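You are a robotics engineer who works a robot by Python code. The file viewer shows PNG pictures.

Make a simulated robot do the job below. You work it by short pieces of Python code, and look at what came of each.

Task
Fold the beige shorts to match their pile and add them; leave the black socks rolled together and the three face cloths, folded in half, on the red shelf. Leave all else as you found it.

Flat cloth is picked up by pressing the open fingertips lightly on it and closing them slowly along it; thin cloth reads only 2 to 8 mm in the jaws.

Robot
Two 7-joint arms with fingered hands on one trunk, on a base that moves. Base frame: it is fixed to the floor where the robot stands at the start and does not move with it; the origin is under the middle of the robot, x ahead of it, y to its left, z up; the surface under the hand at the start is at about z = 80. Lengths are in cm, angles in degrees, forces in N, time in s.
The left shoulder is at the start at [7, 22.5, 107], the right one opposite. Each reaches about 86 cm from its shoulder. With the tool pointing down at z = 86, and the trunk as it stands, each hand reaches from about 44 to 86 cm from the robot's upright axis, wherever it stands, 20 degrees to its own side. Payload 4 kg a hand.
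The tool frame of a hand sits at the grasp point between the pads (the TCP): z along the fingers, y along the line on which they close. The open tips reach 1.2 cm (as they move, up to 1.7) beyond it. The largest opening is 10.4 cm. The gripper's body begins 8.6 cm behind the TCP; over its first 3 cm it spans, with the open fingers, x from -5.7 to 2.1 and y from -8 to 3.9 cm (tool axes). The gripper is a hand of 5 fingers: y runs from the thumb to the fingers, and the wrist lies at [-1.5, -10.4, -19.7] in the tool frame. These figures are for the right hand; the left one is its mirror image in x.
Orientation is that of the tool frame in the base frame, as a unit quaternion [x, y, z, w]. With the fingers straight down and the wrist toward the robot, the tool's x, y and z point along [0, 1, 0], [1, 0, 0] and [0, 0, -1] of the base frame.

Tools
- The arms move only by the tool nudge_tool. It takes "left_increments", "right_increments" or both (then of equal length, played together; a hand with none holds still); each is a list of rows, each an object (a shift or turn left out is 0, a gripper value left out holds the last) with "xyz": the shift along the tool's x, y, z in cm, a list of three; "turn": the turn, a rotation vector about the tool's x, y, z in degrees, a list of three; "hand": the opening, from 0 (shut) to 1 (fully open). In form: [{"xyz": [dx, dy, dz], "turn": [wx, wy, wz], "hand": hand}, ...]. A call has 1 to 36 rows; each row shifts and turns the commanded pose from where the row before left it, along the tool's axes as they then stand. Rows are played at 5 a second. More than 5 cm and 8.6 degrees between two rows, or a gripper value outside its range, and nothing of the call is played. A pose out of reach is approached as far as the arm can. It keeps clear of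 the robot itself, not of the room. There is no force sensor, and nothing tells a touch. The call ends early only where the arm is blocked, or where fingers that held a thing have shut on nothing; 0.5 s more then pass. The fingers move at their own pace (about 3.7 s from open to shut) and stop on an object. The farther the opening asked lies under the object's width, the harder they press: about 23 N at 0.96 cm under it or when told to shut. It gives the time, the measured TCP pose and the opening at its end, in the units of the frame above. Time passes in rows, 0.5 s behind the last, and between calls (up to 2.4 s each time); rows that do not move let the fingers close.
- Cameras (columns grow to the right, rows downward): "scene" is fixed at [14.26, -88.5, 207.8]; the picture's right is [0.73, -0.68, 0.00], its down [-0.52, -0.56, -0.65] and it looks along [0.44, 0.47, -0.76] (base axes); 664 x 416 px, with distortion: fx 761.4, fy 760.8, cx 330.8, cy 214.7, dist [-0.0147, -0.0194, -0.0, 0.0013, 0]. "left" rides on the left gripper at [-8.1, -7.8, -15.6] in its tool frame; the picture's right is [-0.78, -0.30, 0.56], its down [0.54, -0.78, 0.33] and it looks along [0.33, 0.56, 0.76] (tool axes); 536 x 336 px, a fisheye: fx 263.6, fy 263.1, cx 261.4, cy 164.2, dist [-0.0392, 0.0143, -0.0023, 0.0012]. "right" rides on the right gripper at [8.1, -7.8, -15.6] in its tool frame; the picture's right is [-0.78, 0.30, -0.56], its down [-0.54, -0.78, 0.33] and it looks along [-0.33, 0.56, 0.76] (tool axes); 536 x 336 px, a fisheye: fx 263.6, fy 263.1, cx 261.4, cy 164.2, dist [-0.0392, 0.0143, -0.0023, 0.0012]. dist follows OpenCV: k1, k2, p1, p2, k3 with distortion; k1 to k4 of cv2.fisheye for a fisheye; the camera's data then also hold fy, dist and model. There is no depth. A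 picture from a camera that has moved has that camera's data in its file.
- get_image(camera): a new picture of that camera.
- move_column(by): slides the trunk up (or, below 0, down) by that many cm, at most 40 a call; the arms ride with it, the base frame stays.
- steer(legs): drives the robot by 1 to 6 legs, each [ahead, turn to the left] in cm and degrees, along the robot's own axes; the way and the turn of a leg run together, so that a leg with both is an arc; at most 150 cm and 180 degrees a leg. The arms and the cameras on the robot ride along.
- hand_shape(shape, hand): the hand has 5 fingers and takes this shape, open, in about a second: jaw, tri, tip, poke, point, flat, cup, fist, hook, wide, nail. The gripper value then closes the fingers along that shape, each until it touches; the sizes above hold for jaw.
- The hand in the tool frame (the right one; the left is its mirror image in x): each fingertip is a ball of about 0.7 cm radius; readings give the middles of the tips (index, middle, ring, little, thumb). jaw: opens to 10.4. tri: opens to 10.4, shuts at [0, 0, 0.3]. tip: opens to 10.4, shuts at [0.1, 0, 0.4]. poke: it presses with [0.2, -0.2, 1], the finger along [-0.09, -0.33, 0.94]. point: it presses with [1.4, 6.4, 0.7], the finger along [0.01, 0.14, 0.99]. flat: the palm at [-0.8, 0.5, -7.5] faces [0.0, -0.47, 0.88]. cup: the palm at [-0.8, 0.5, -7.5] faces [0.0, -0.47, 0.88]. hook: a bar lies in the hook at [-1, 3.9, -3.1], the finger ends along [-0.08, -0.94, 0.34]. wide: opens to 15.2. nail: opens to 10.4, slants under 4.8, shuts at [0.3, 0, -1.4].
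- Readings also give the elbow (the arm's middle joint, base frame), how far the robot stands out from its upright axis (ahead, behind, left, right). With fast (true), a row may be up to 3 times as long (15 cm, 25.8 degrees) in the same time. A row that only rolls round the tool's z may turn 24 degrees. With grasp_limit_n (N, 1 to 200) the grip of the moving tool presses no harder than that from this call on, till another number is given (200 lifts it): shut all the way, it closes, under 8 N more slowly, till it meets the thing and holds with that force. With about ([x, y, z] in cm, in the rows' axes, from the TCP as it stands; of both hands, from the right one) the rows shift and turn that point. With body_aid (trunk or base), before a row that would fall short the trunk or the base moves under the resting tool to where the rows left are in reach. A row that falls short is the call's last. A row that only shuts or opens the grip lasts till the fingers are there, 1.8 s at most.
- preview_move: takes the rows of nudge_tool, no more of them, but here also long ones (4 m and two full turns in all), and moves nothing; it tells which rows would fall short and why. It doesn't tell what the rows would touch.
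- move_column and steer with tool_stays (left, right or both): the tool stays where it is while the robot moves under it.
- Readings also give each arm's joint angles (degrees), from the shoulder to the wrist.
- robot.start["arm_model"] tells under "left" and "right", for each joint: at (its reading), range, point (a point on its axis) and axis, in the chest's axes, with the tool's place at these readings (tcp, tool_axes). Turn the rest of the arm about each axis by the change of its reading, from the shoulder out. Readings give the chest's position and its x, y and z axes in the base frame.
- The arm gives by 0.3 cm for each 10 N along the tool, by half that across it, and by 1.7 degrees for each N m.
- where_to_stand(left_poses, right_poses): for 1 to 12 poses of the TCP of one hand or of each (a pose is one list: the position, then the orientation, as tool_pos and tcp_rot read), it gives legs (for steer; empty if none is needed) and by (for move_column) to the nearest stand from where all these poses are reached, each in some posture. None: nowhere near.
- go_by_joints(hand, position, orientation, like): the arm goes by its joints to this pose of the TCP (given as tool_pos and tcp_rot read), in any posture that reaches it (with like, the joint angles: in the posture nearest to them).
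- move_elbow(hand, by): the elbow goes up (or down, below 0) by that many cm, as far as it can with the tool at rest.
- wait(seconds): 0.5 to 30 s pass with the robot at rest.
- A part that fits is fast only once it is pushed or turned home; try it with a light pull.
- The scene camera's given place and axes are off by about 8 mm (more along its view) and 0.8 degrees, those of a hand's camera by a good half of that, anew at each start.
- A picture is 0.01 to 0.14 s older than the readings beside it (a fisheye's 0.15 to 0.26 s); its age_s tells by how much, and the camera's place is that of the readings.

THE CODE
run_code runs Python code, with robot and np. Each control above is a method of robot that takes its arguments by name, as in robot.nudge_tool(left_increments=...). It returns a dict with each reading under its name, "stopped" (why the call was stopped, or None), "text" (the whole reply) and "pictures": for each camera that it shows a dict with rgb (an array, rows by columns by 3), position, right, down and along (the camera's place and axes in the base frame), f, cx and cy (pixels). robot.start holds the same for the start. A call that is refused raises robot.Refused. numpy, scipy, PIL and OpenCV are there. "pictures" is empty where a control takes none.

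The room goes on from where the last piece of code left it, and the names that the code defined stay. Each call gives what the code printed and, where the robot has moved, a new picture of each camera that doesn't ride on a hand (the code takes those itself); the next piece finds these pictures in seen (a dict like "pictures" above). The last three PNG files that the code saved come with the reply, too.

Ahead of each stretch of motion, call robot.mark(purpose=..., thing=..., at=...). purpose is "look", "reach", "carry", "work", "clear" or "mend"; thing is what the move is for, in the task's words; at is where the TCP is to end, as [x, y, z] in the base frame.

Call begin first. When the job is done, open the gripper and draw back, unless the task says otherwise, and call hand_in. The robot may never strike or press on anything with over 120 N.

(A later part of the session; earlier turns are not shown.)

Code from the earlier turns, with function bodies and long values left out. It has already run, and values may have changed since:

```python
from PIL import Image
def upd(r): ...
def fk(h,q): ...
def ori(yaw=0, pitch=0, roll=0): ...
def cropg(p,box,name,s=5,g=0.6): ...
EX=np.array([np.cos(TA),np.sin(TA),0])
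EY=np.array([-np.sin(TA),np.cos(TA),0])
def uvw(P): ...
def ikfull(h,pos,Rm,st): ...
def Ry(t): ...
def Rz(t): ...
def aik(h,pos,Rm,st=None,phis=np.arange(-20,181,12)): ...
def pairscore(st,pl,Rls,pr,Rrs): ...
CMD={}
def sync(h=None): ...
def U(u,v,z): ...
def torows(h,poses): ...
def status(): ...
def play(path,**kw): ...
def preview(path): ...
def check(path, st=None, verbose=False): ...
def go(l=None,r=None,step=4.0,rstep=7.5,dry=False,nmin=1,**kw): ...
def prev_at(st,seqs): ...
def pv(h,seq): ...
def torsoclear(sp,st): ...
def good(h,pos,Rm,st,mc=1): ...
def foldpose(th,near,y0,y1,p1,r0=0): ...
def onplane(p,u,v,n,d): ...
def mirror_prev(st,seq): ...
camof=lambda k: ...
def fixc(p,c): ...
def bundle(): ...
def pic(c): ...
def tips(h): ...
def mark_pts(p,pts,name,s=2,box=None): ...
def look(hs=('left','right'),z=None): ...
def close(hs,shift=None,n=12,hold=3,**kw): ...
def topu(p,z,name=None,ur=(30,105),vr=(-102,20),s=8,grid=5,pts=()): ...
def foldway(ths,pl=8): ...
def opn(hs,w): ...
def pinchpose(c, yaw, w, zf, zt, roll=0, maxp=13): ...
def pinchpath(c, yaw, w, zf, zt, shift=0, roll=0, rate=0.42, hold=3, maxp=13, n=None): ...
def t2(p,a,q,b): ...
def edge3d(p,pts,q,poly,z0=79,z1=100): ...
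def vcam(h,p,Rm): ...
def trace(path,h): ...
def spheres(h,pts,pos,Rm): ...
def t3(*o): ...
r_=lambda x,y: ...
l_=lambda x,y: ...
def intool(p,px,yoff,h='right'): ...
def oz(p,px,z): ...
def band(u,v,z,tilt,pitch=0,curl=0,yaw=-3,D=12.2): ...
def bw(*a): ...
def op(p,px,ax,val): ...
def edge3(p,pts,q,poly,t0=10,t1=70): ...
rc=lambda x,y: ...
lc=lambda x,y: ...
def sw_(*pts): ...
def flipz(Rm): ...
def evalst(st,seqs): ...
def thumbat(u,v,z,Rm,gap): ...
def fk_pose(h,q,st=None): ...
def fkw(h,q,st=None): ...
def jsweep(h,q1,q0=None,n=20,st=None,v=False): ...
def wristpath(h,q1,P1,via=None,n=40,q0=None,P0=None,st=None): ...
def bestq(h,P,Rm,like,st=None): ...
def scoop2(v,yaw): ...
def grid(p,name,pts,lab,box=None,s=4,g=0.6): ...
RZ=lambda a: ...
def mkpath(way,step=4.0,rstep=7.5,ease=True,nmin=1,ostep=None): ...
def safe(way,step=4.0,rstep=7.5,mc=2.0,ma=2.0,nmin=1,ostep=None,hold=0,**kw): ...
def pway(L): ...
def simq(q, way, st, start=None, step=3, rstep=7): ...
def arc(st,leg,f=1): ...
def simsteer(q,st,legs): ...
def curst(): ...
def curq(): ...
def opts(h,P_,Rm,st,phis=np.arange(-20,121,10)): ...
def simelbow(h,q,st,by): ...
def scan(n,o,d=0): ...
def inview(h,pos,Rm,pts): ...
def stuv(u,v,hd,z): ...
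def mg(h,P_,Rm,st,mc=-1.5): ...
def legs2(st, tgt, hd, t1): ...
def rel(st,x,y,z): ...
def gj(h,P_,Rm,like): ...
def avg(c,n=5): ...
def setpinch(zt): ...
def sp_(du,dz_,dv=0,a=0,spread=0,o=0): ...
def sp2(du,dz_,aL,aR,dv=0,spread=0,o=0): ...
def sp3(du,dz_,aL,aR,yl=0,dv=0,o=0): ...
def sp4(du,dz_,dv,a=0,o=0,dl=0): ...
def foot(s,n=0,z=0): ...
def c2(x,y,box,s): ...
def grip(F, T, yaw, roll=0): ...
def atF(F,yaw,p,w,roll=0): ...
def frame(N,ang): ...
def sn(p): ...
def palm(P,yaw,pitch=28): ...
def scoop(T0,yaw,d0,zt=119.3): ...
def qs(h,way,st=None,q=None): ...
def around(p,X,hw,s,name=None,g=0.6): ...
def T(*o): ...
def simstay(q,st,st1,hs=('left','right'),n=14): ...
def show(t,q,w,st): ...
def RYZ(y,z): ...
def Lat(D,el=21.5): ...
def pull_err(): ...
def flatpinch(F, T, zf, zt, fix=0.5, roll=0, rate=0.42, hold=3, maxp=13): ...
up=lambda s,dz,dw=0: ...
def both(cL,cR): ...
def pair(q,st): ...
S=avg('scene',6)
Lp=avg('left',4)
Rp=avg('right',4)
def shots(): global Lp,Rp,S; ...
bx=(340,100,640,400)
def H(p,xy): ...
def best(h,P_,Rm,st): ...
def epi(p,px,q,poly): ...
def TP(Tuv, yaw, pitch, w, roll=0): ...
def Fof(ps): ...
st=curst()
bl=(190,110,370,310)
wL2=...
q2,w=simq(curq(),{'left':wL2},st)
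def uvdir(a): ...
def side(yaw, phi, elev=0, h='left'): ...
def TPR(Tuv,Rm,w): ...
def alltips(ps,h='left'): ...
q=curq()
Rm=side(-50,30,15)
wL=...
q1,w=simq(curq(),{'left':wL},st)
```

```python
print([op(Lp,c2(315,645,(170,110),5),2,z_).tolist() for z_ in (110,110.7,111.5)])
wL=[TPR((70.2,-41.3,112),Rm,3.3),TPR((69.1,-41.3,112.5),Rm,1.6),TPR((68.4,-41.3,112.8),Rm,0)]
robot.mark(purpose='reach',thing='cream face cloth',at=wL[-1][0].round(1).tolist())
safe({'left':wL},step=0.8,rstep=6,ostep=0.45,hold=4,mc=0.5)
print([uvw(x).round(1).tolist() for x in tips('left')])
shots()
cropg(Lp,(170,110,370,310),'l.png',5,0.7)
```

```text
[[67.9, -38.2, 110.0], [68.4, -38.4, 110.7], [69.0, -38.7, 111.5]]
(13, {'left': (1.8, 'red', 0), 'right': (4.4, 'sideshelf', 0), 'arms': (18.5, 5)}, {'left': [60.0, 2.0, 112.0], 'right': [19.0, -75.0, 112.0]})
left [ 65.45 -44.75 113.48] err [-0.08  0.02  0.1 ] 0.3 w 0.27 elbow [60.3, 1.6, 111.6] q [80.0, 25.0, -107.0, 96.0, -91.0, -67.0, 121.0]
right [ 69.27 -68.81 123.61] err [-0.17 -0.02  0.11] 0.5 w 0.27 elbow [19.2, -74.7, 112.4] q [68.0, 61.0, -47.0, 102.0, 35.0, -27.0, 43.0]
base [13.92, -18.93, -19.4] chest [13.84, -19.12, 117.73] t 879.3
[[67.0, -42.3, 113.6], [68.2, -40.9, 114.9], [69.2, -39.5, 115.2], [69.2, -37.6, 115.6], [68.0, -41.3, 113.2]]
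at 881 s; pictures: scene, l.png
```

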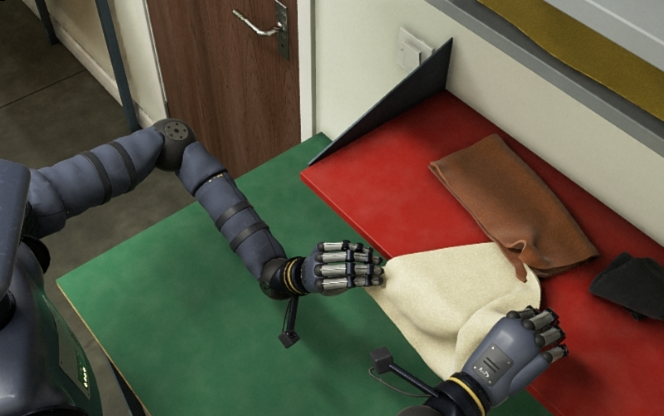

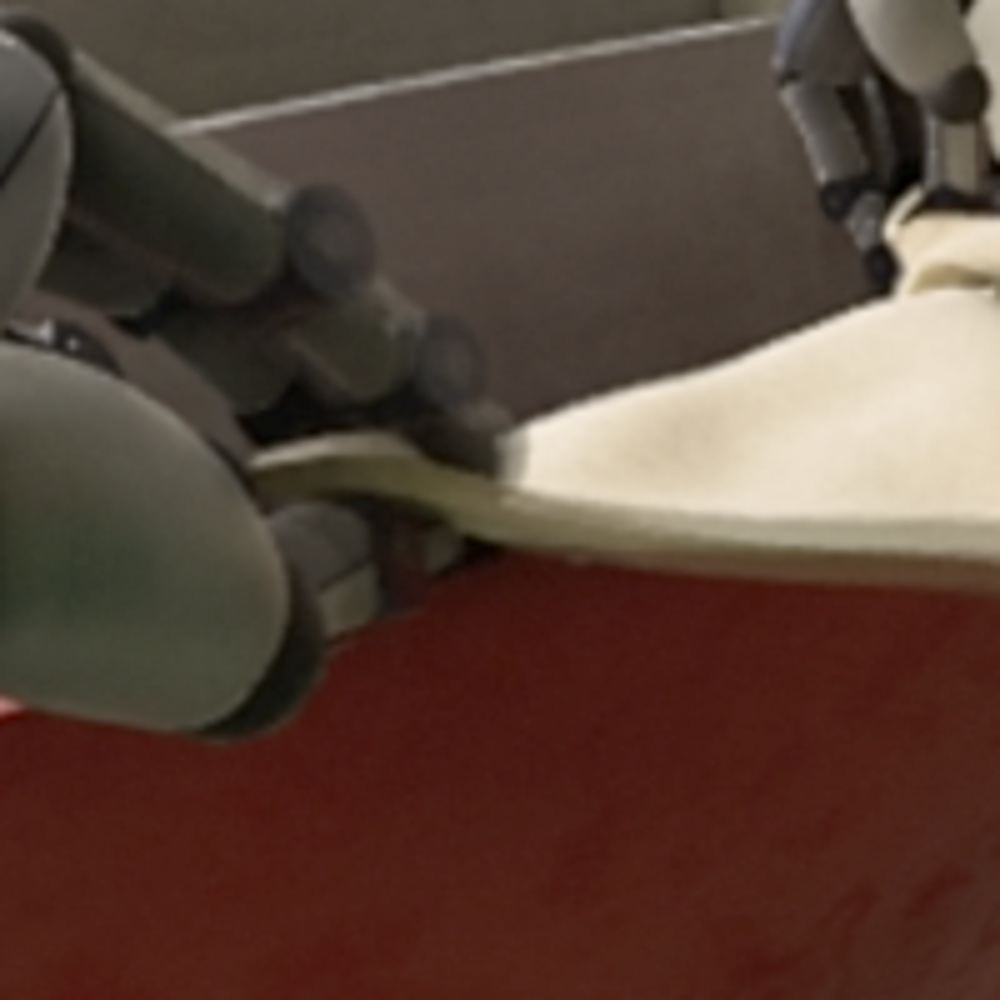

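```python
st=curst(); q=curq()
way={'left':[(U(65.5,-42,115.5),side(-45,18,6),None),(U(65,-45,120),ori(-42,76),None)],'right':[(U(74,-67,123.5),ori(-3,56),None),(U(76,-70,123),ori(-2,53),None)]}
q4,w=simq(q,way,st); show('lift',q4,w,st)
for leg2 in ([9,-3],[8,-3]):
    s3=arc(st,leg2); q5,w=simstay(q4,st,s3); show('fwd',q5,w,s3); print(uvw([s3[0],s3[1],0]).round(1),s3[2:], simsteer(q4,st,[leg2])[1]['base'])
    way2={'left':[(U(65,-47,120.5),ori(-42,74),None),(U(65,-49,121),ori(-42,72),None)],'right':[(U(81,-73.5,121.5),ori(4,47),None),(U(84.5,-74.5,119),ori(8,42),None)]}
    q6,w=simq(q5,way2,s3); show('lay',q6,w,s3); print(pair(q6,s3))
```

```text
lift {'l': ([79, 15, -86, 114, -31, -75, 90], [60, -1, 112]), 'r': ([82, 60, -62, 85, 68, -21, 15], [25, -73, 116])} {'left': (4.0, 'red', 0), 'left_lim': (30, 5), 'right': (2.3, 'sideshelf', 7), 'right_lim': (43, 0), 'arms': (15.9, 7)}
fwd {'l': ([78, 14, -87, 130, -33, -93, 81], [69, -7, 111]), 'r': ([76, 68, -57, 104, 56, -25, 32], [25, -77, 116])} {'left': (4.1, 'red', 1.0), 'right': (2.2, 'sideshelf', 0.15)}
[ 23.5 -20.9   0. ] (-22.4, 117.73) (np.float64(6.5), 'leg')
lay {'l': ([80, 7, -84, 123, -26, -92, 79], [69, -11, 112]), 'r': ([84, 51, -62, 67, 107, -35, -29], [35, -75, 116])} {'left': (1.6, 'red', 4), 'left_lim': (14, 0), 'right': (1.8, 'red', 4), 'right_lim': (44, 0), 'arms': (11.3, 4)}
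(np.float64(11.3), np.int64(14), np.int64(0), array([ 45., -44., 118.]), array([ 25., -51., 117.]), np.float64(2.8), np.float64(7.0))
fwd {'l': ([78, 14, -87, 129, -32, -91, 82], [69, -6, 111]), 'r': ([77, 67, -58, 102, 56, -24, 30], [25, -77, 116])} {'left': (4.9, 'red', 1.0), 'right': (2.2, 'sideshelf', 0.15)}
[ 22.5 -20.6   0. ] (-22.4, 117.73) (np.float64(6.6), 'leg')
lay {'l': ([80, 8, -83, 122, -25, -90, 80], [68, -10, 112]), 'r': ([85, 49, -62, 64, 108, -36, -31], [35, -74, 117])} {'left': (2.4, 'red', 4), 'left_lim': (16, 0), 'right': (1.8, 'red', 4), 'right_lim': (46, 0), 'arms': (11.8, 4)}
(np.float64(11.8), np.int64(14), np.int64(0), array([ 45., -44., 118.]), array([ 24., -50., 117.]), np.float64(2.8), np.float64(7.0))
at 881 s; pictures: none, as the robot has not moved
```

```python
way={'left':[(U(65.5,-42,115.5),side(-42,18,6),None),(U(65,-45,119.5),ori(-36,78),None)]}
q4,w=simq(q,way,st); show('lift',q4,w,st)
for eL,eR in [(0,0),(-6,0),(-6,-6)]:
    q4b=dict(q4)
    if eL: q4b['left']=simelbow('left',q4['left'],st,eL)
    if eR: q4b['right']=simelbow('right',q4['right'],st,eR)
    leg2=[8,-3]; s3=arc(st,leg2); q5,w=simstay(q4b,st,s3); show('fwd',q5,w,s3)
    way2={'left':[(U(65,-46.5,120),ori(-36,77),None),(U(65,-48.5,120.5),ori(-36,76),None)],'right':[(U(79,-71.5,122.5),ori(2,48),None),(U(84.5,-74.5,119),ori(8,42),None)]}
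    q6,w=simq(q5,way2,s3); show('lay',q6,w,s3)
```

```text
lift {'l': ([75, 11, -85, 112, -37, -81, 86], [60, -4, 110]), 'r': ([68, 61, -47, 102, 35, -27, 43], [23, -73, 112])} {'left': (4.0, 'red', 0), 'left_lim': (31, 5), 'right': (4.5, 'sideshelf', 0), 'right_lim': (42, 0), 'arms': (10.8, 7)}
fwd {'l': ([73, 10, -87, 126, -40, -95, 76], [68, -9, 109]), 'r': ([62, 67, -42, 117, 31, -32, 51], [24, -77, 112])} {'left': (5.1, 'red', 1.0), 'right': (4.1, 'sideshelf', 0.85)}
lay {'l': ([75, 4, -84, 120, -35, -94, 75], [67, -12, 109]), 'r': ([83, 48, -58, 64, 105, -37, -30], [36, -74, 116])} {'left': (3.2, 'red', 6), 'left_lim': (18, 0), 'right': (1.8, 'red', 6), 'right_lim': (30, 0), 'arms': (10.7, 6)}
fwd {'l': ([60, 8, -76, 126, -46, -85, 66], [64, -9, 101]), 'r': ([62, 67, -42, 117, 31, -32, 51], [24, -77, 112])} {'left': (7.7, 'red', 0.08), 'right': (4.1, 'sideshelf', 0.85)}
lay {'l': ([62, 2, -75, 120, -43, -85, 65], [64, -12, 103]), 'r': ([83, 48, -58, 64, 105, -37, -30], [36, -74, 116])} {'left': (7.7, 'red', 0), 'left_lim': (18, 0), 'right': (1.8, 'red', 6), 'right_lim': (30, 0), 'arms': (10.7, 6)}
fwd {'l': ([60, 8, -76, 126, -46, -85, 66], [64, -9, 101]), 'r': ([46, 53, -18, 117, 40, -42, 29], [28, -74, 105])} {'left': (7.7, 'red', 0.08), 'right': (6.0, 'red', 0.08)}
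lay {'l': ([62, 2, -75, 120, -43, -85, 65], [64, -12, 103]), 'r': ([73, 42, -35, 64, 88, -48, -28], [38, -72, 112])} {'left': (7.7, 'red', 0), 'left_lim': (18, 0), 'right': (1.8, 'red', 6), 'right_lim': (30, 0), 'arms': (9.5, 6)}
at 881 s; pictures: none, as the robot has not moved
```

```python
robot.mark(purpose='work',thing='cream face cloth',at=U(84.5,-74.5,120.5).round(1).tolist())
ok=safe(way,step=1.6,rstep=6,mc=1.5)
if ok:
    r=upd(robot.steer(legs=[[8,-3]],tool_stays='both')); print(r['stopped']); 
    CMDs={h:CMD[h][2] for h in CMD}; sync(); status(); print(CMDs,{h:CMD[h][2] for h in CMD})
    way2={'left':[(U(65,-46.5,120),ori(-36,77),0),(U(65,-48.5,120.5),ori(-36,76),0)],'right':[(U(78,-70.5,122.8),ori(2,48),0),(U(84,-73.5,120.5),ori(8,42),0)]}
    safe(way2,step=1.4,rstep=5,mc=2,hold=2)
shots()
Image.fromarray(Rp['rgb']).resize((1072,672),Image.BICUBIC).save('r.png')
Image.fromarray(Lp['rgb']).resize((1072,672),Image.BICUBIC).save('l.png')
topu(S,117.8,'t.png',(55,105),(-85,-15),12)
```

```text
(9, {'left': (3.9, 'red', 0), 'right': (4.4, 'sideshelf', 0), 'arms': (10.9, 8)}, {'left': [59.0, -7.0, 110.0], 'right': [19.0, -75.0, 112.0]})
left [ 62.38 -48.36 119.46] err [-0.13  0.03 -0.04] 0.3 w 0.04 elbow [59.4, -6.7, 110.1] q [76.0, 11.0, -86.0, 112.0, -36.0, -81.0, 87.0]
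right [ 69.27 -68.82 123.6 ] err [-0.17 -0.03  0.1 ] 0.4 w 0.27 elbow [19.2, -74.7, 112.3] q [68.0, 61.0, -47.0, 102.0, 35.0, -27.0, 43.0]
base [13.92, -18.93, -19.4] chest [13.84, -19.13, 117.69] t 883.9
None
left [ 62.4  -48.36 119.49] err [0. 0. 0.] 0.0 w 0.04 elbow [67.1, -12.2, 109.2] q [75.0, 10.0, -87.0, 126.0, -39.0, -96.0, 77.0]
right [ 69.32 -68.72 123.59] err [0. 0. 0.] 0.0 w 0.27 elbow [20.3, -78.0, 112.2] q [62.0, 66.0, -42.0, 117.0, 32.0, -33.0, 51.0]
base [21.03, -21.97, -22.4] chest [21.3, -21.95, 117.61] t 886.5
{'left': np.float64(0.0), 'right': np.float64(0.0)} {'left': np.float64(0.0), 'right': np.float64(0.0)}
(12, {'left': (2.8, 'red', 11), 'right': (2.8, 'sideshelf', 4), 'arms': (10.9, 11)}, {'left': [66.0, -15.0, 110.0], 'right': [32.0, -76.0, 116.0]})
left [ 62.31 -51.87 120.5 ] err [-0.02  0.02  0.  ] 0.2 w 0.04 elbow [66.3, -15.3, 109.9] q [76.0, 5.0, -85.0, 120.0, -35.0, -95.0, 76.0]
right [ 79.96 -77.84 120.57] err [-0.01  0.03  0.07] 0.1 w 0.08 elbow [31.7, -75.9, 115.5] q [82.0, 48.0, -53.0, 67.0, 98.0, -40.0, -24.0]
base [21.02, -21.96, -22.4] chest [21.28, -21.96, 117.67] t 889.7
at 890 s; pictures: scene, r.png, l.png, t.png
```

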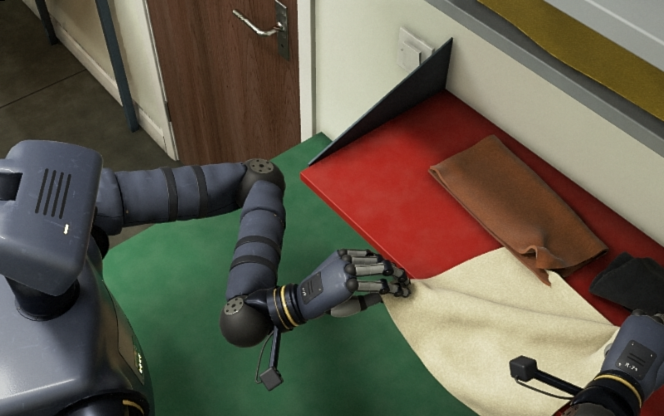

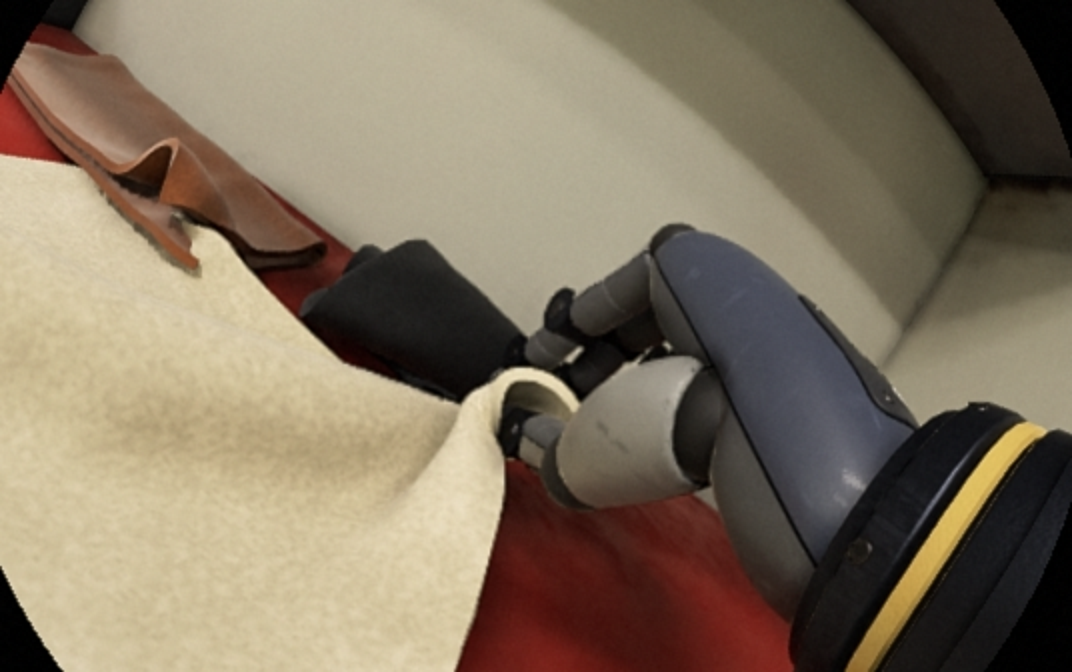

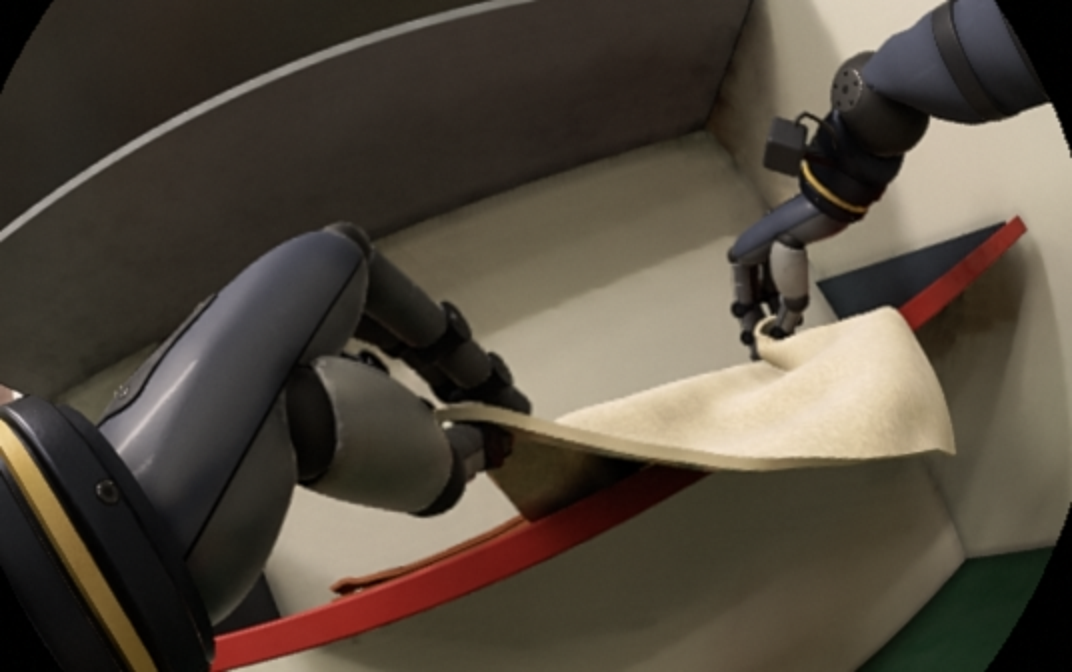

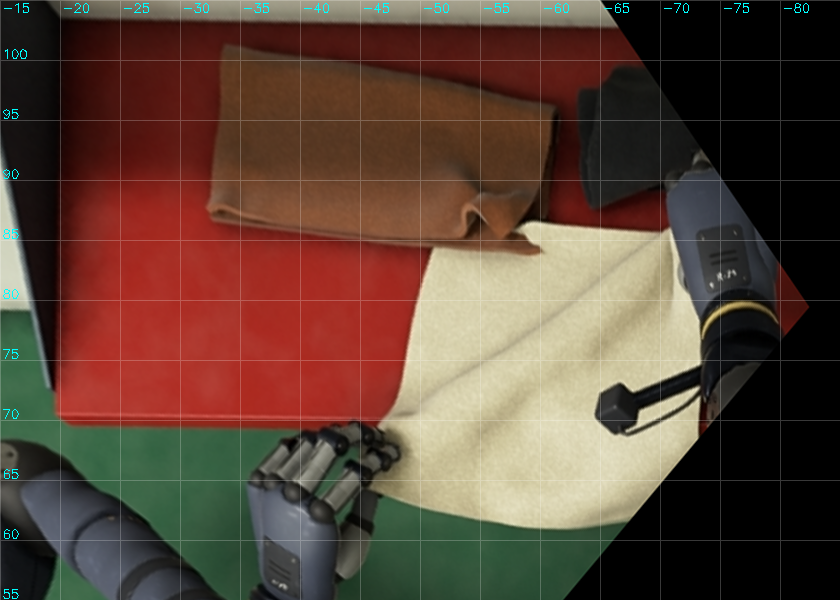

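```python
for v_ in (-72,-74,-76,-78): print(v_,op(Lp,(955,455),1,v_),op(Lp,(890,307),1,v_))
print('pierce',T((S,((548-340)*3,(271-100)*3),bx,3),H(Rp,(180,218))))
print([uvw(x).round(1).tolist() for x in tips('right')])
print('C4 tip?',[op(Lp,(437,410),1,v_).tolist() for v_ in (-46,-47)])
cropg(Rp,(200,140,340,280),'r.png',6,0.8); cropg(Lp,(340,110,500,250),'l.png',6,0.8)
cropg(S,(440,200,664,416),'s.png',4,0.9)
```

```text
-72 [ 70.1 -72.  106.9] [ 69.  -72.  117.3]
-74 [ 72.  -74.  106.2] [ 70.8 -74.  117.3]
-76 [ 73.8 -76.  105.5] [ 72.5 -76.  117.4]
-78 [ 75.6 -78.  104.8] [ 74.2 -78.  117.5]
pierce (array([ 84.6, -58.3, 119. ]), [0.52, 0.52])
[[84.9, -72.3, 120.9], [84.5, -74.5, 120.7], [84.7, -76.1, 120.8], [84.3, -77.8, 121.7], [83.7, -73.2, 120.3]]
C4 tip? [[91.5, -46.0, 130.0], [-9.6, -47.0, 98.9]]
at 890 s; pictures: r.png, l.png, s.png
```

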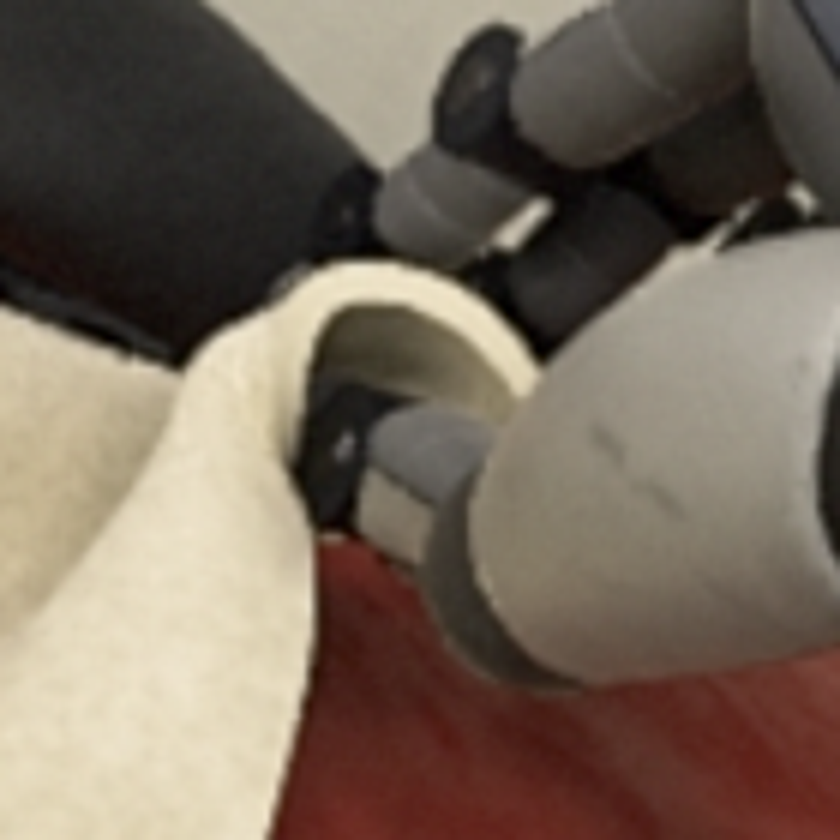

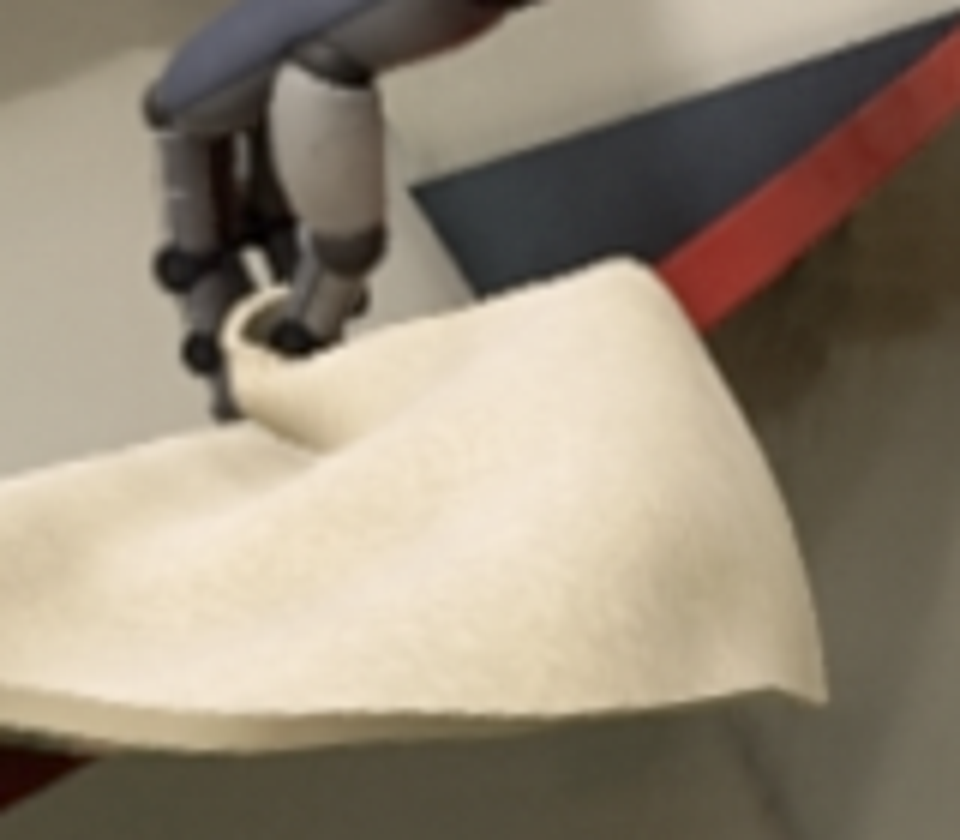

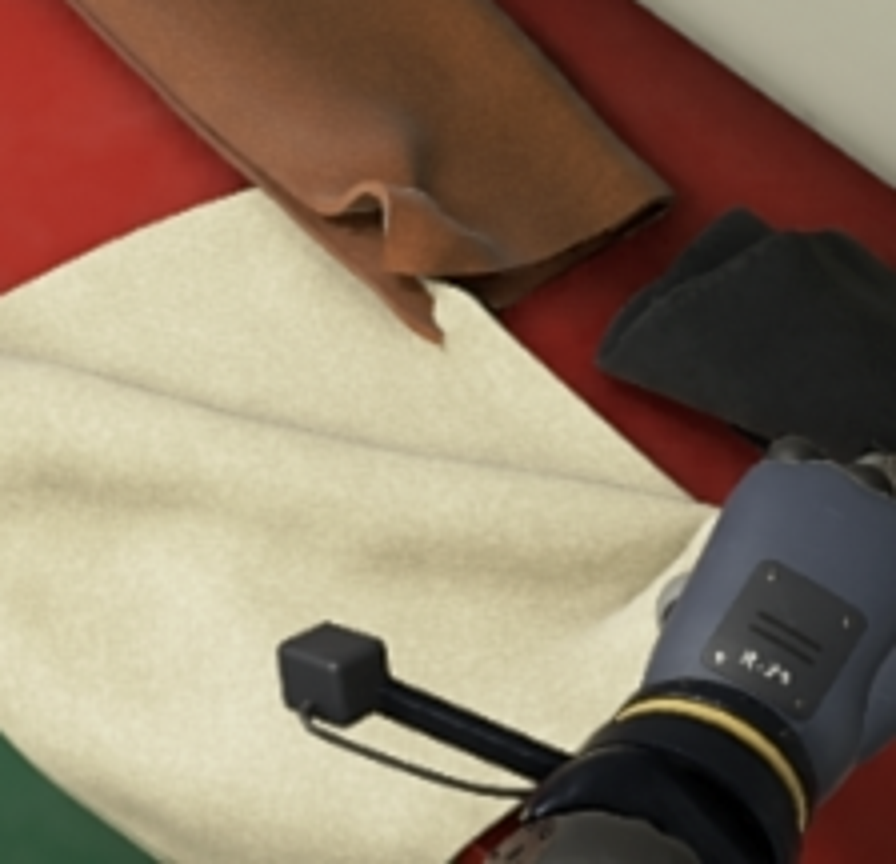

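```python
RR=ori(10,42)
wa={'left':[(U(65.5,-50.5,121),ori(-36,76),0)],'right':[(U(85.6,-75,118.9),RR,0)]}
wb={'right':[(U(85.6,-75.3,119.3),RR,0.9),(U(85.3,-76.8,120),RR,2.6),(U(84,-80,121.5),ori(6,42),3.2)]}
st=curst(); q=curq(); q1,w=simq(q,wa,st); show('a',q1,w,st); q2,w=simq(q1,wb,st); show('b',q2,w,st)
wc={'right':[(U(76,-81,125),ori(0,42),3.5),(U(64,-78,122),ori(-15,45),4)]}
q3,w=simq(q2,wc,st); show('c',q3,w,st)
for e in (-6,-12):
    qq=dict(q2); qq['right']=simelbow('right',q2['right'],st,e); q3,w=simq(qq,wc,st); show(e,q3,w,st)
```

```text
a {'l': ([77, 3, -84, 116, -34, -93, 77], [66, -13, 110]), 'r': ([81, 43, -51, 57, 104, -43, -37], [38, -73, 115])} {'left': (2.0, 'red', 0), 'left_lim': (22, 0), 'right': (1.1, 'socks', 0), 'right_lim': (55, 0), 'arms': (9.5, 0)}
b {'l': ([77, 3, -84, 116, -34, -93, 77], [66, -13, 110]), 'r': ([85, 44, -50, 50, 104, -46, -38], [37, -73, 117])} {'left': (2.0, 'red', 0), 'left_lim': (22, 0), 'right': (3.1, 'red', 0), 'right_lim': (48, 1), 'arms': (9.3, 0)}
c {'l': ([77, 3, -84, 116, -34, -93, 77], [66, -13, 110]), 'r': ([78, 87, -57, 112, 62, -33, 34], [14, -76, 118])} {'left': (2.0, 'red', 0), 'left_lim': (22, 0), 'right': (-0.0, 'sideshelf', 8), 'right_lim': (32, 8), 'arms': (10.2, 0)}
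-6 {'l': ([77, 3, -84, 116, -34, -93, 77], [66, -13, 110]), 'r': ([44, 32, 21, 112, 46, -83, -6], [35, -68, 99])} {'left': (2.0, 'red', 0), 'left_lim': (22, 0), 'right': (3.2, 'pile', 8), 'right_lim': (32, 8), 'arms': (5.0, 0)}
-12 {'l': ([77, 3, -84, 116, -34, -93, 77], [66, -13, 110]), 'r': ([44, 32, 21, 112, 46, -83, -6], [35, -68, 99])} {'left': (2.0, 'red', 0), 'left_lim': (22, 0), 'right': (3.2, 'pile', 8), 'right_lim': (32, 8), 'arms': (5.0, 0)}
at 890 s; pictures: none, as the robot has not moved
```

```python
robot.mark(purpose='work',thing='cream face cloth',at=U(85.6,-75,118.9).round(1).tolist())
safe(wa,step=0.9,rstep=5,mc=0.5)
robot.mark(purpose='clear',thing='cream face cloth',at=U(80,-81.5,123.5).round(1).tolist())
wb={'right':[(U(85.6,-75.3,119.3),RR,0.9),(U(85.3,-76.8,120),RR,2.6),(U(83.5,-80,121.3),ori(6,42),3.2),(U(79,-81,124),ori(2,42),3.4)]}
safe(wb,step=1.3,rstep=5,mc=0.5,ostep=0.45,hold=1)
shots()
Image.fromarray(Rp['rgb']).resize((1072,672),Image.BICUBIC).save('r.png')
Image.fromarray(Lp['rgb']).resize((1072,672),Image.BICUBIC).save('l.png')
a=topu(S,117.8,None,(55,105),(-85,-25),12); b=topu(Rp,117.8,None,(55,105),(-90,-45),12); Image.fromarray(np.hstack([a,b])).save('t.png')
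```

```text
(5, {'left': (1.8, 'red', 4), 'right': (1.1, 'socks', 4), 'arms': (9.3, 4)}, {'left': [66.0, -17.0, 110.0], 'right': [34.0, -75.0, 115.0]})
left [ 62.65 -53.89 121.01] err [-0.07  0.02  0.01] 0.1 w 0.04 elbow [65.8, -16.6, 110.1] q [76.0, 2.0, -84.0, 116.0, -34.0, -93.0, 77.0]
right [ 81.38 -79.42 118.94] err [-0.11  0.03  0.04] 0.2 w 0.08 elbow [33.9, -74.9, 114.9] q [81.0, 44.0, -50.0, 58.0, 104.0, -43.0, -36.0]
base [21.02, -21.96, -22.4] chest [21.26, -21.96, 117.67] t 891.9
(15, {'left': (1.9, 'red', 0), 'right': (1.1, 'socks', 0), 'arms': (9.1, 5)}, {'left': [66.0, -17.0, 110.0], 'right': [28.0, -77.0, 117.0]})
left [ 62.68 -53.92 121.02] err [-0.04 -0.01  0.02] 0.1 w 0.04 elbow [65.8, -16.6, 110.2] q [76.0, 2.0, -84.0, 116.0, -34.0, -93.0, 77.0]
right [ 74.52 -85.08 124.06] err [-0.06  0.01  0.06] 0.0 w 3.43 elbow [28.1, -77.2, 117.21] q [85.0, 55.0, -52.0, 66.0, 99.0, -44.0, -24.0]
base [21.02, -21.96, -22.4] chest [21.27, -21.97, 117.76] t 895.6
at 896 s; pictures: scene, r.png, l.png, t.png
```

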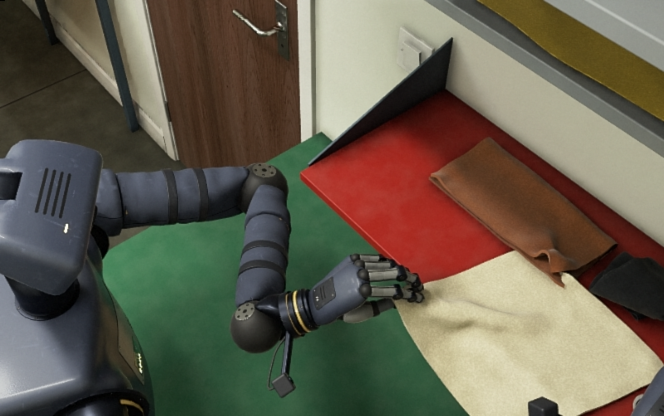

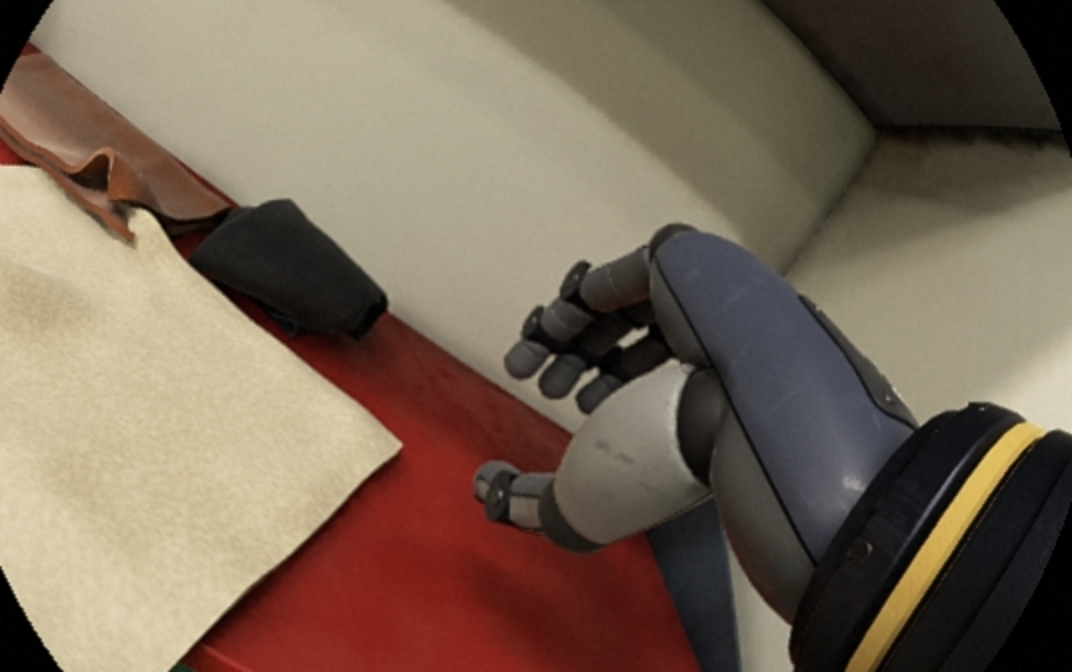

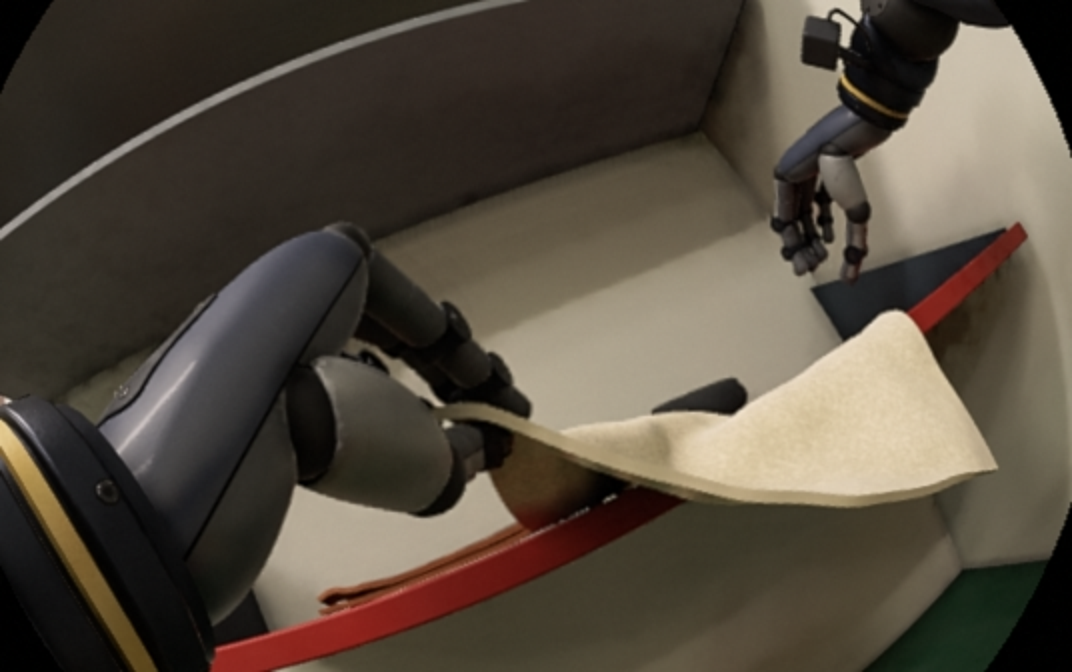

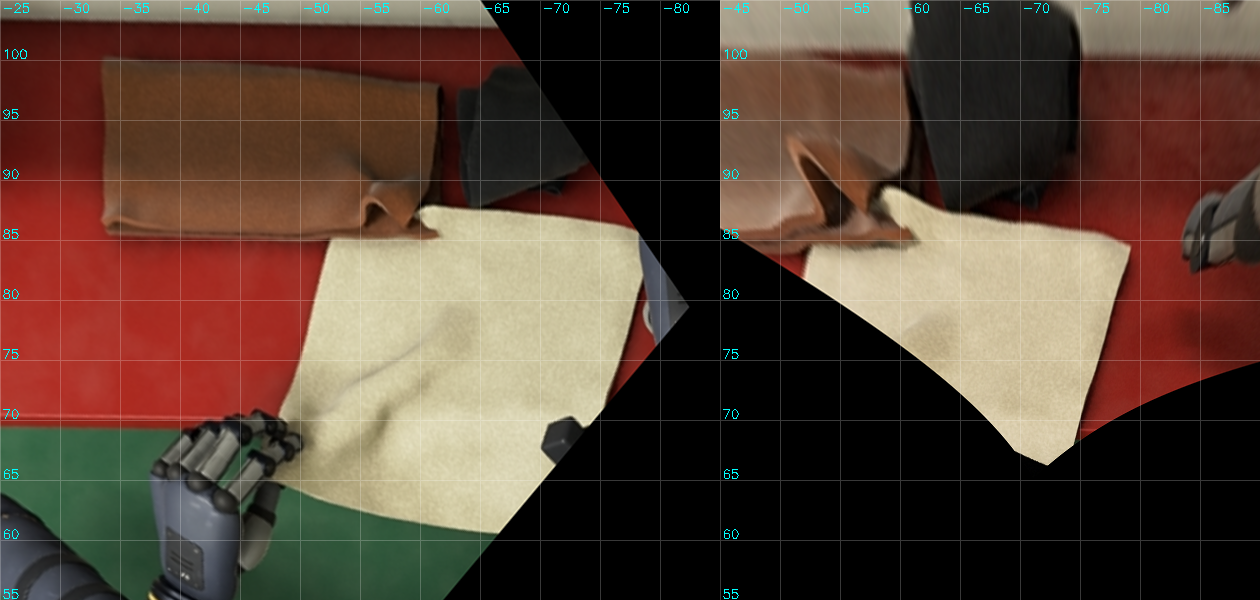

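```python
cropg(S,(520,225,600,305),'s.png',11,0.8); cropg(Rp,(10,55,100,135),'r.png',11,0.7)
for v_ in (-70,-72,-74,-76): print(v_,op(Lp,(997,468),1,v_),op(Lp,(893,310),1,v_))
print('C2',op(Rp,(403,446),2,117.2))
```

```text
-70 [ 64.6 -70.  107.5] [ 65.9 -70.  117.4]
-72 [ 66.2 -72.  106.6] [ 67.7 -72.  117.5]
-74 [ 67.8 -74.  105.7] [ 69.4 -74.  117.5]
-76 [ 69.4 -76.  104.9] [ 71.2 -76.  117.6]
C2 [ 85.4 -79.5 117.2]
at 896 s; pictures: s.png, r.png
```

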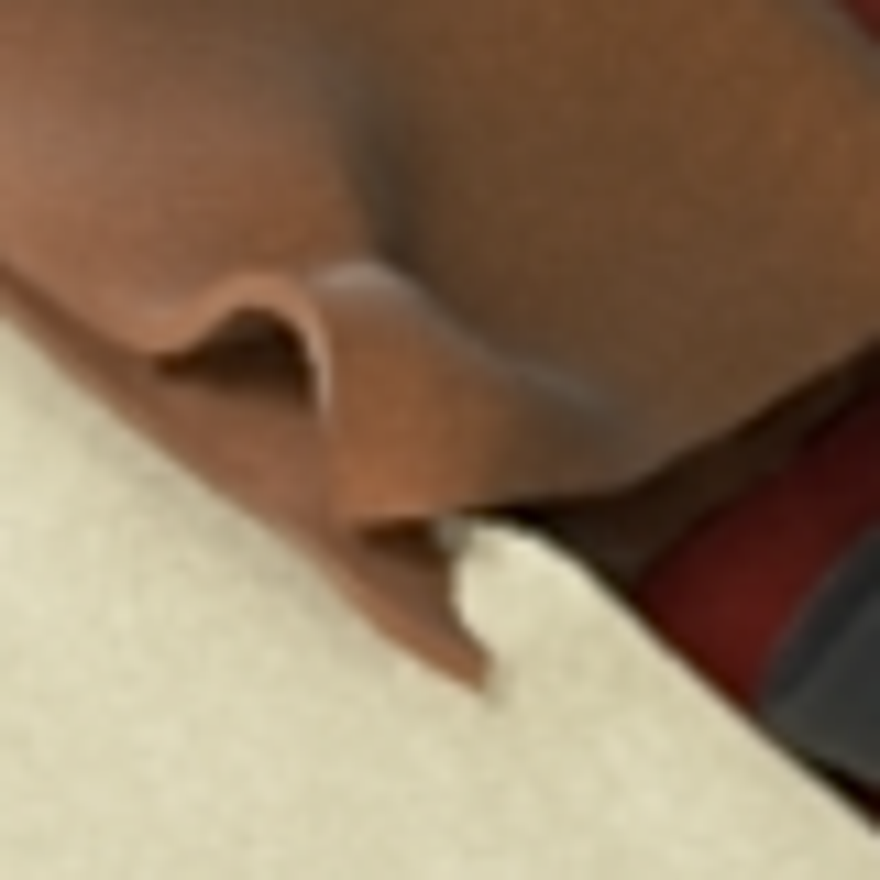

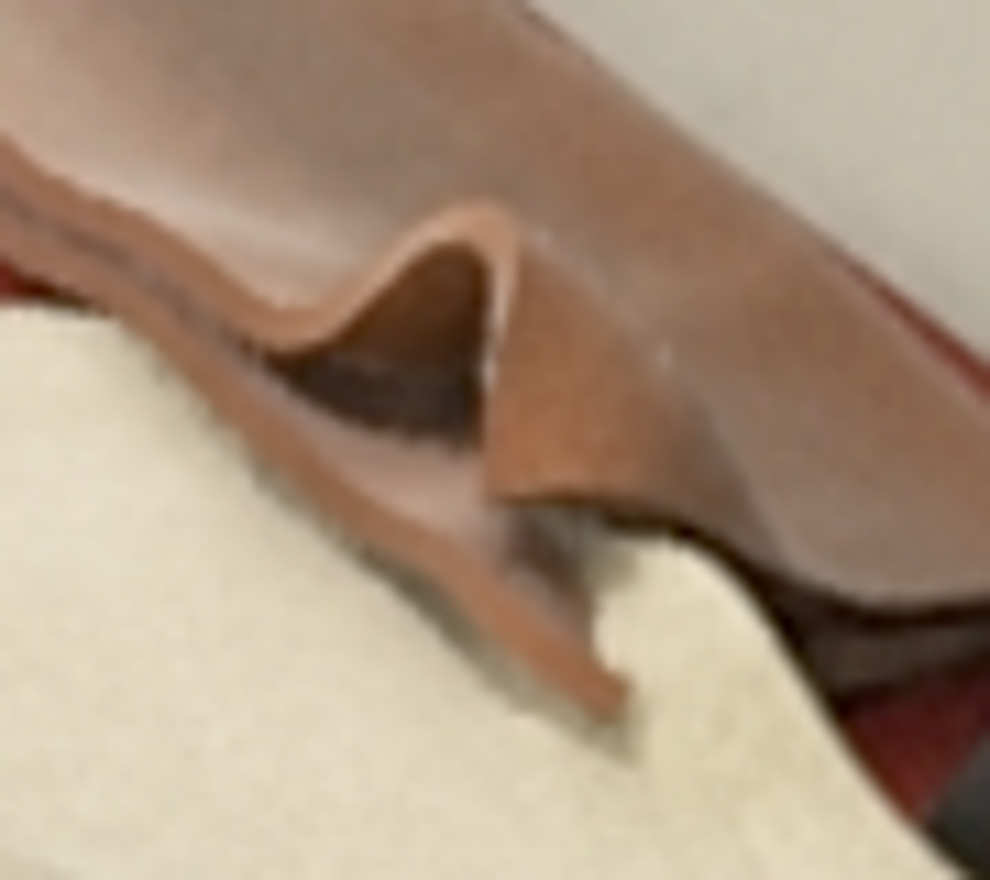

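```python
bS=(520,225); bR=(10,55)
for n,a,b in [('tip',(340,535),(490,500)),('apex',(265,280),(475,205)),('apex in',(258,310),(465,245)),('foot',(150,360),(285,352)),('B2',(490,695),(620,720)),('sliver',(445,520),(590,520))]:
    print(n,T((S,a,bS,11),(Rp,b,bR,11)))
st=curst(); q=curq()
for e in (0,-6):
  qq=dict(q)
  if e: qq['right']=simelbow('right',q['right'],st,e)
  for yaw,pit in [(5,50),(10,45)]:
    wR=[TP((79,-68,122.5),yaw,pit,4),TP((83,-57,120),yaw,pit,5),TP((86.6,-56.6,119.3),yaw,pit,5),TP((86.3,-59.5,120.8),yaw,pit,5),TP((85,-64,121.5),yaw,pit,5)]
    q1,w=simq(qq,{'right':wR},st); show((e,yaw,pit),q1,w,st); print(pair(q1,st))
```

```text
tip (array([ 84.8, -59.1, 119.2]), [0.18, 0.18])
apex (array([ 85.9, -56.4, 120.9]), [0.14, 0.14])
apex in (array([ 85.8, -56.6, 120.5]), [0.1, 0.1])
foot (array([ 85.2, -55.4, 118.8]), [0.32, 0.32])
B2 (array([ 84.9, -61.7, 118.2]), [0.25, 0.25])
sliver (array([ 85.9, -59.7, 119.1]), [0.28, 0.28])
(0, 5, 50) {'l': ([76, 2, -84, 116, -34, -93, 77], [66, -13, 110]), 'r': ([86, 45, -63, 80, 69, -27, 12], [37, -73, 117])} {'left': (2.0, 'red', 0), 'left_lim': (22, 0), 'right': (3.1, 'sideshelf', 0), 'right_lim': (48, 7), 'arms': (0.5, 8)}
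(np.float64(7.5), np.int64(12), np.int64(14), array([ 61., -46., 124.]), array([ 68., -58., 128.]), np.float64(3.2), np.float64(2.8))
(0, 10, 45) {'l': ([76, 2, -84, 116, -34, -93, 77], [66, -13, 110]), 'r': ([87, 42, -61, 74, 86, -34, -6], [39, -73, 118])} {'left': (2.0, 'red', 0), 'left_lim': (22, 0), 'right': (3.1, 'sideshelf', 0), 'right_lim': (53, 8), 'arms': (2.3, 8)}
(np.float64(8.9), np.int64(14), np.int64(1), array([ 45., -48., 117.]), array([ 28., -56., 118.]), np.float64(2.8), np.float64(7.0))
(-6, 5, 50) {'l': ([76, 2, -84, 116, -34, -93, 77], [66, -13, 110]), 'r': ([66, 26, -19, 81, 54, -51, -8], [43, -67, 107])} {'left': (2.0, 'red', 0), 'left_lim': (22, 0), 'right': (3.7, 'socks', 10), 'right_lim': (43, 10), 'arms': (0.5, 8)}
(np.float64(5.7), np.int64(14), np.int64(2), array([ 45., -48., 117.]), array([ 35., -58., 111.]), np.float64(2.8), np.float64(7.0))
(-6, 10, 45) {'l': ([76, 2, -84, 116, -34, -93, 77], [66, -13, 110]), 'r': ([70, 25, -19, 74, 62, -56, -15], [44, -67, 109])} {'left': (2.0, 'red', 0), 'left_lim': (22, 0), 'right': (3.6, 'socks', 10), 'right_lim': (43, 10), 'arms': (2.3, 8)}
(np.float64(4.9), np.int64(14), np.int64(2), array([ 45., -48., 117.]), array([ 35., -58., 113.]), np.float64(2.8), np.float64(7.0))
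at 896 s; pictures: none, as the robot has not moved
```

```python
qq=dict(q); qq['right']=simelbow('right',q['right'],st,-6)
print(uvw(fkw('right',qq['right'],st)[2][3]).round(1))
for q0 in (q,qq):
  for yaw,pit in [(22,45),(28,42)]:
    wR=[TP((79,-69,122.5),yaw-8,pit,4),TP((83.2,-58.5,120.2),yaw,pit,4.5),TP((86.1,-57.2,119.45),yaw,pit,4.5),TP((86.1,-59.3,120.4),yaw,pit,4.5),TP((85.6,-62.5,121.2),yaw,pit,4.5)]
    q1,w=simq(q0,{'right':wR},st); show((yaw,pit),q1,w,st); print(alltips(wR[2],'right'))
```

```text
[ 38.3 -71.9 111.1]
(22, 45) {'l': ([76, 2, -84, 116, -34, -93, 77], [66, -13, 110]), 'r': ([84, 37, -52, 65, 104, -43, -31], [41, -71, 116])} {'left': (2.0, 'red', 0), 'left_lim': (22, 0), 'right': (3.1, 'socks', 10), 'right_lim': (59, 10), 'arms': (6.0, 9)}
[[89.8, -54.8, 123.6], [90.5, -56.4, 123.6], [90.9, -58.0, 123.9], [90.6, -59.8, 124.9]]
(28, 42) {'l': ([76, 2, -84, 116, -34, -93, 77], [66, -13, 110]), 'r': ([86, 33, -50, 56, 110, -52, -40], [43, -70, 117])} {'left': (2.0, 'red', 0), 'left_lim': (22, 0), 'right': (3.2, 'sideshelf', 0), 'right_lim': (54, 12), 'arms': (6.1, 10)}
[[89.7, -54.3, 123.4], [90.5, -55.8, 123.4], [91.2, -57.4, 123.7], [91.1, -59.2, 124.8]]
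(22, 45) {'l': ([76, 2, -84, 116, -34, -93, 77], [66, -13, 110]), 'r': ([73, 22, -17, 65, 76, -62, -31], [46, -65, 110])} {'left': (2.0, 'red', 0), 'left_lim': (22, 0), 'right': (3.1, 'socks', 10), 'right_lim': (43, 10), 'arms': (3.5, 10)}
[[89.8, -54.8, 123.6], [90.5, -56.4, 123.6], [90.9, -58.0, 123.9], [90.6, -59.8, 124.9]]
(28, 42) {'l': ([76, 2, -84, 116, -34, -93, 77], [66, -13, 110]), 'r': ([77, 21, -17, 56, 80, -68, -39], [47, -65, 113])} {'left': (2.0, 'red', 0), 'left_lim': (22, 0), 'right': (3.2, 'socks', 10), 'right_lim': (42, 10), 'arms': (2.5, 10)}
[[89.7, -54.3, 123.4], [90.5, -55.8, 123.4], [91.2, -57.4, 123.7], [91.1, -59.2, 124.8]]
at 896 s; pictures: none, as the robot has not moved
```

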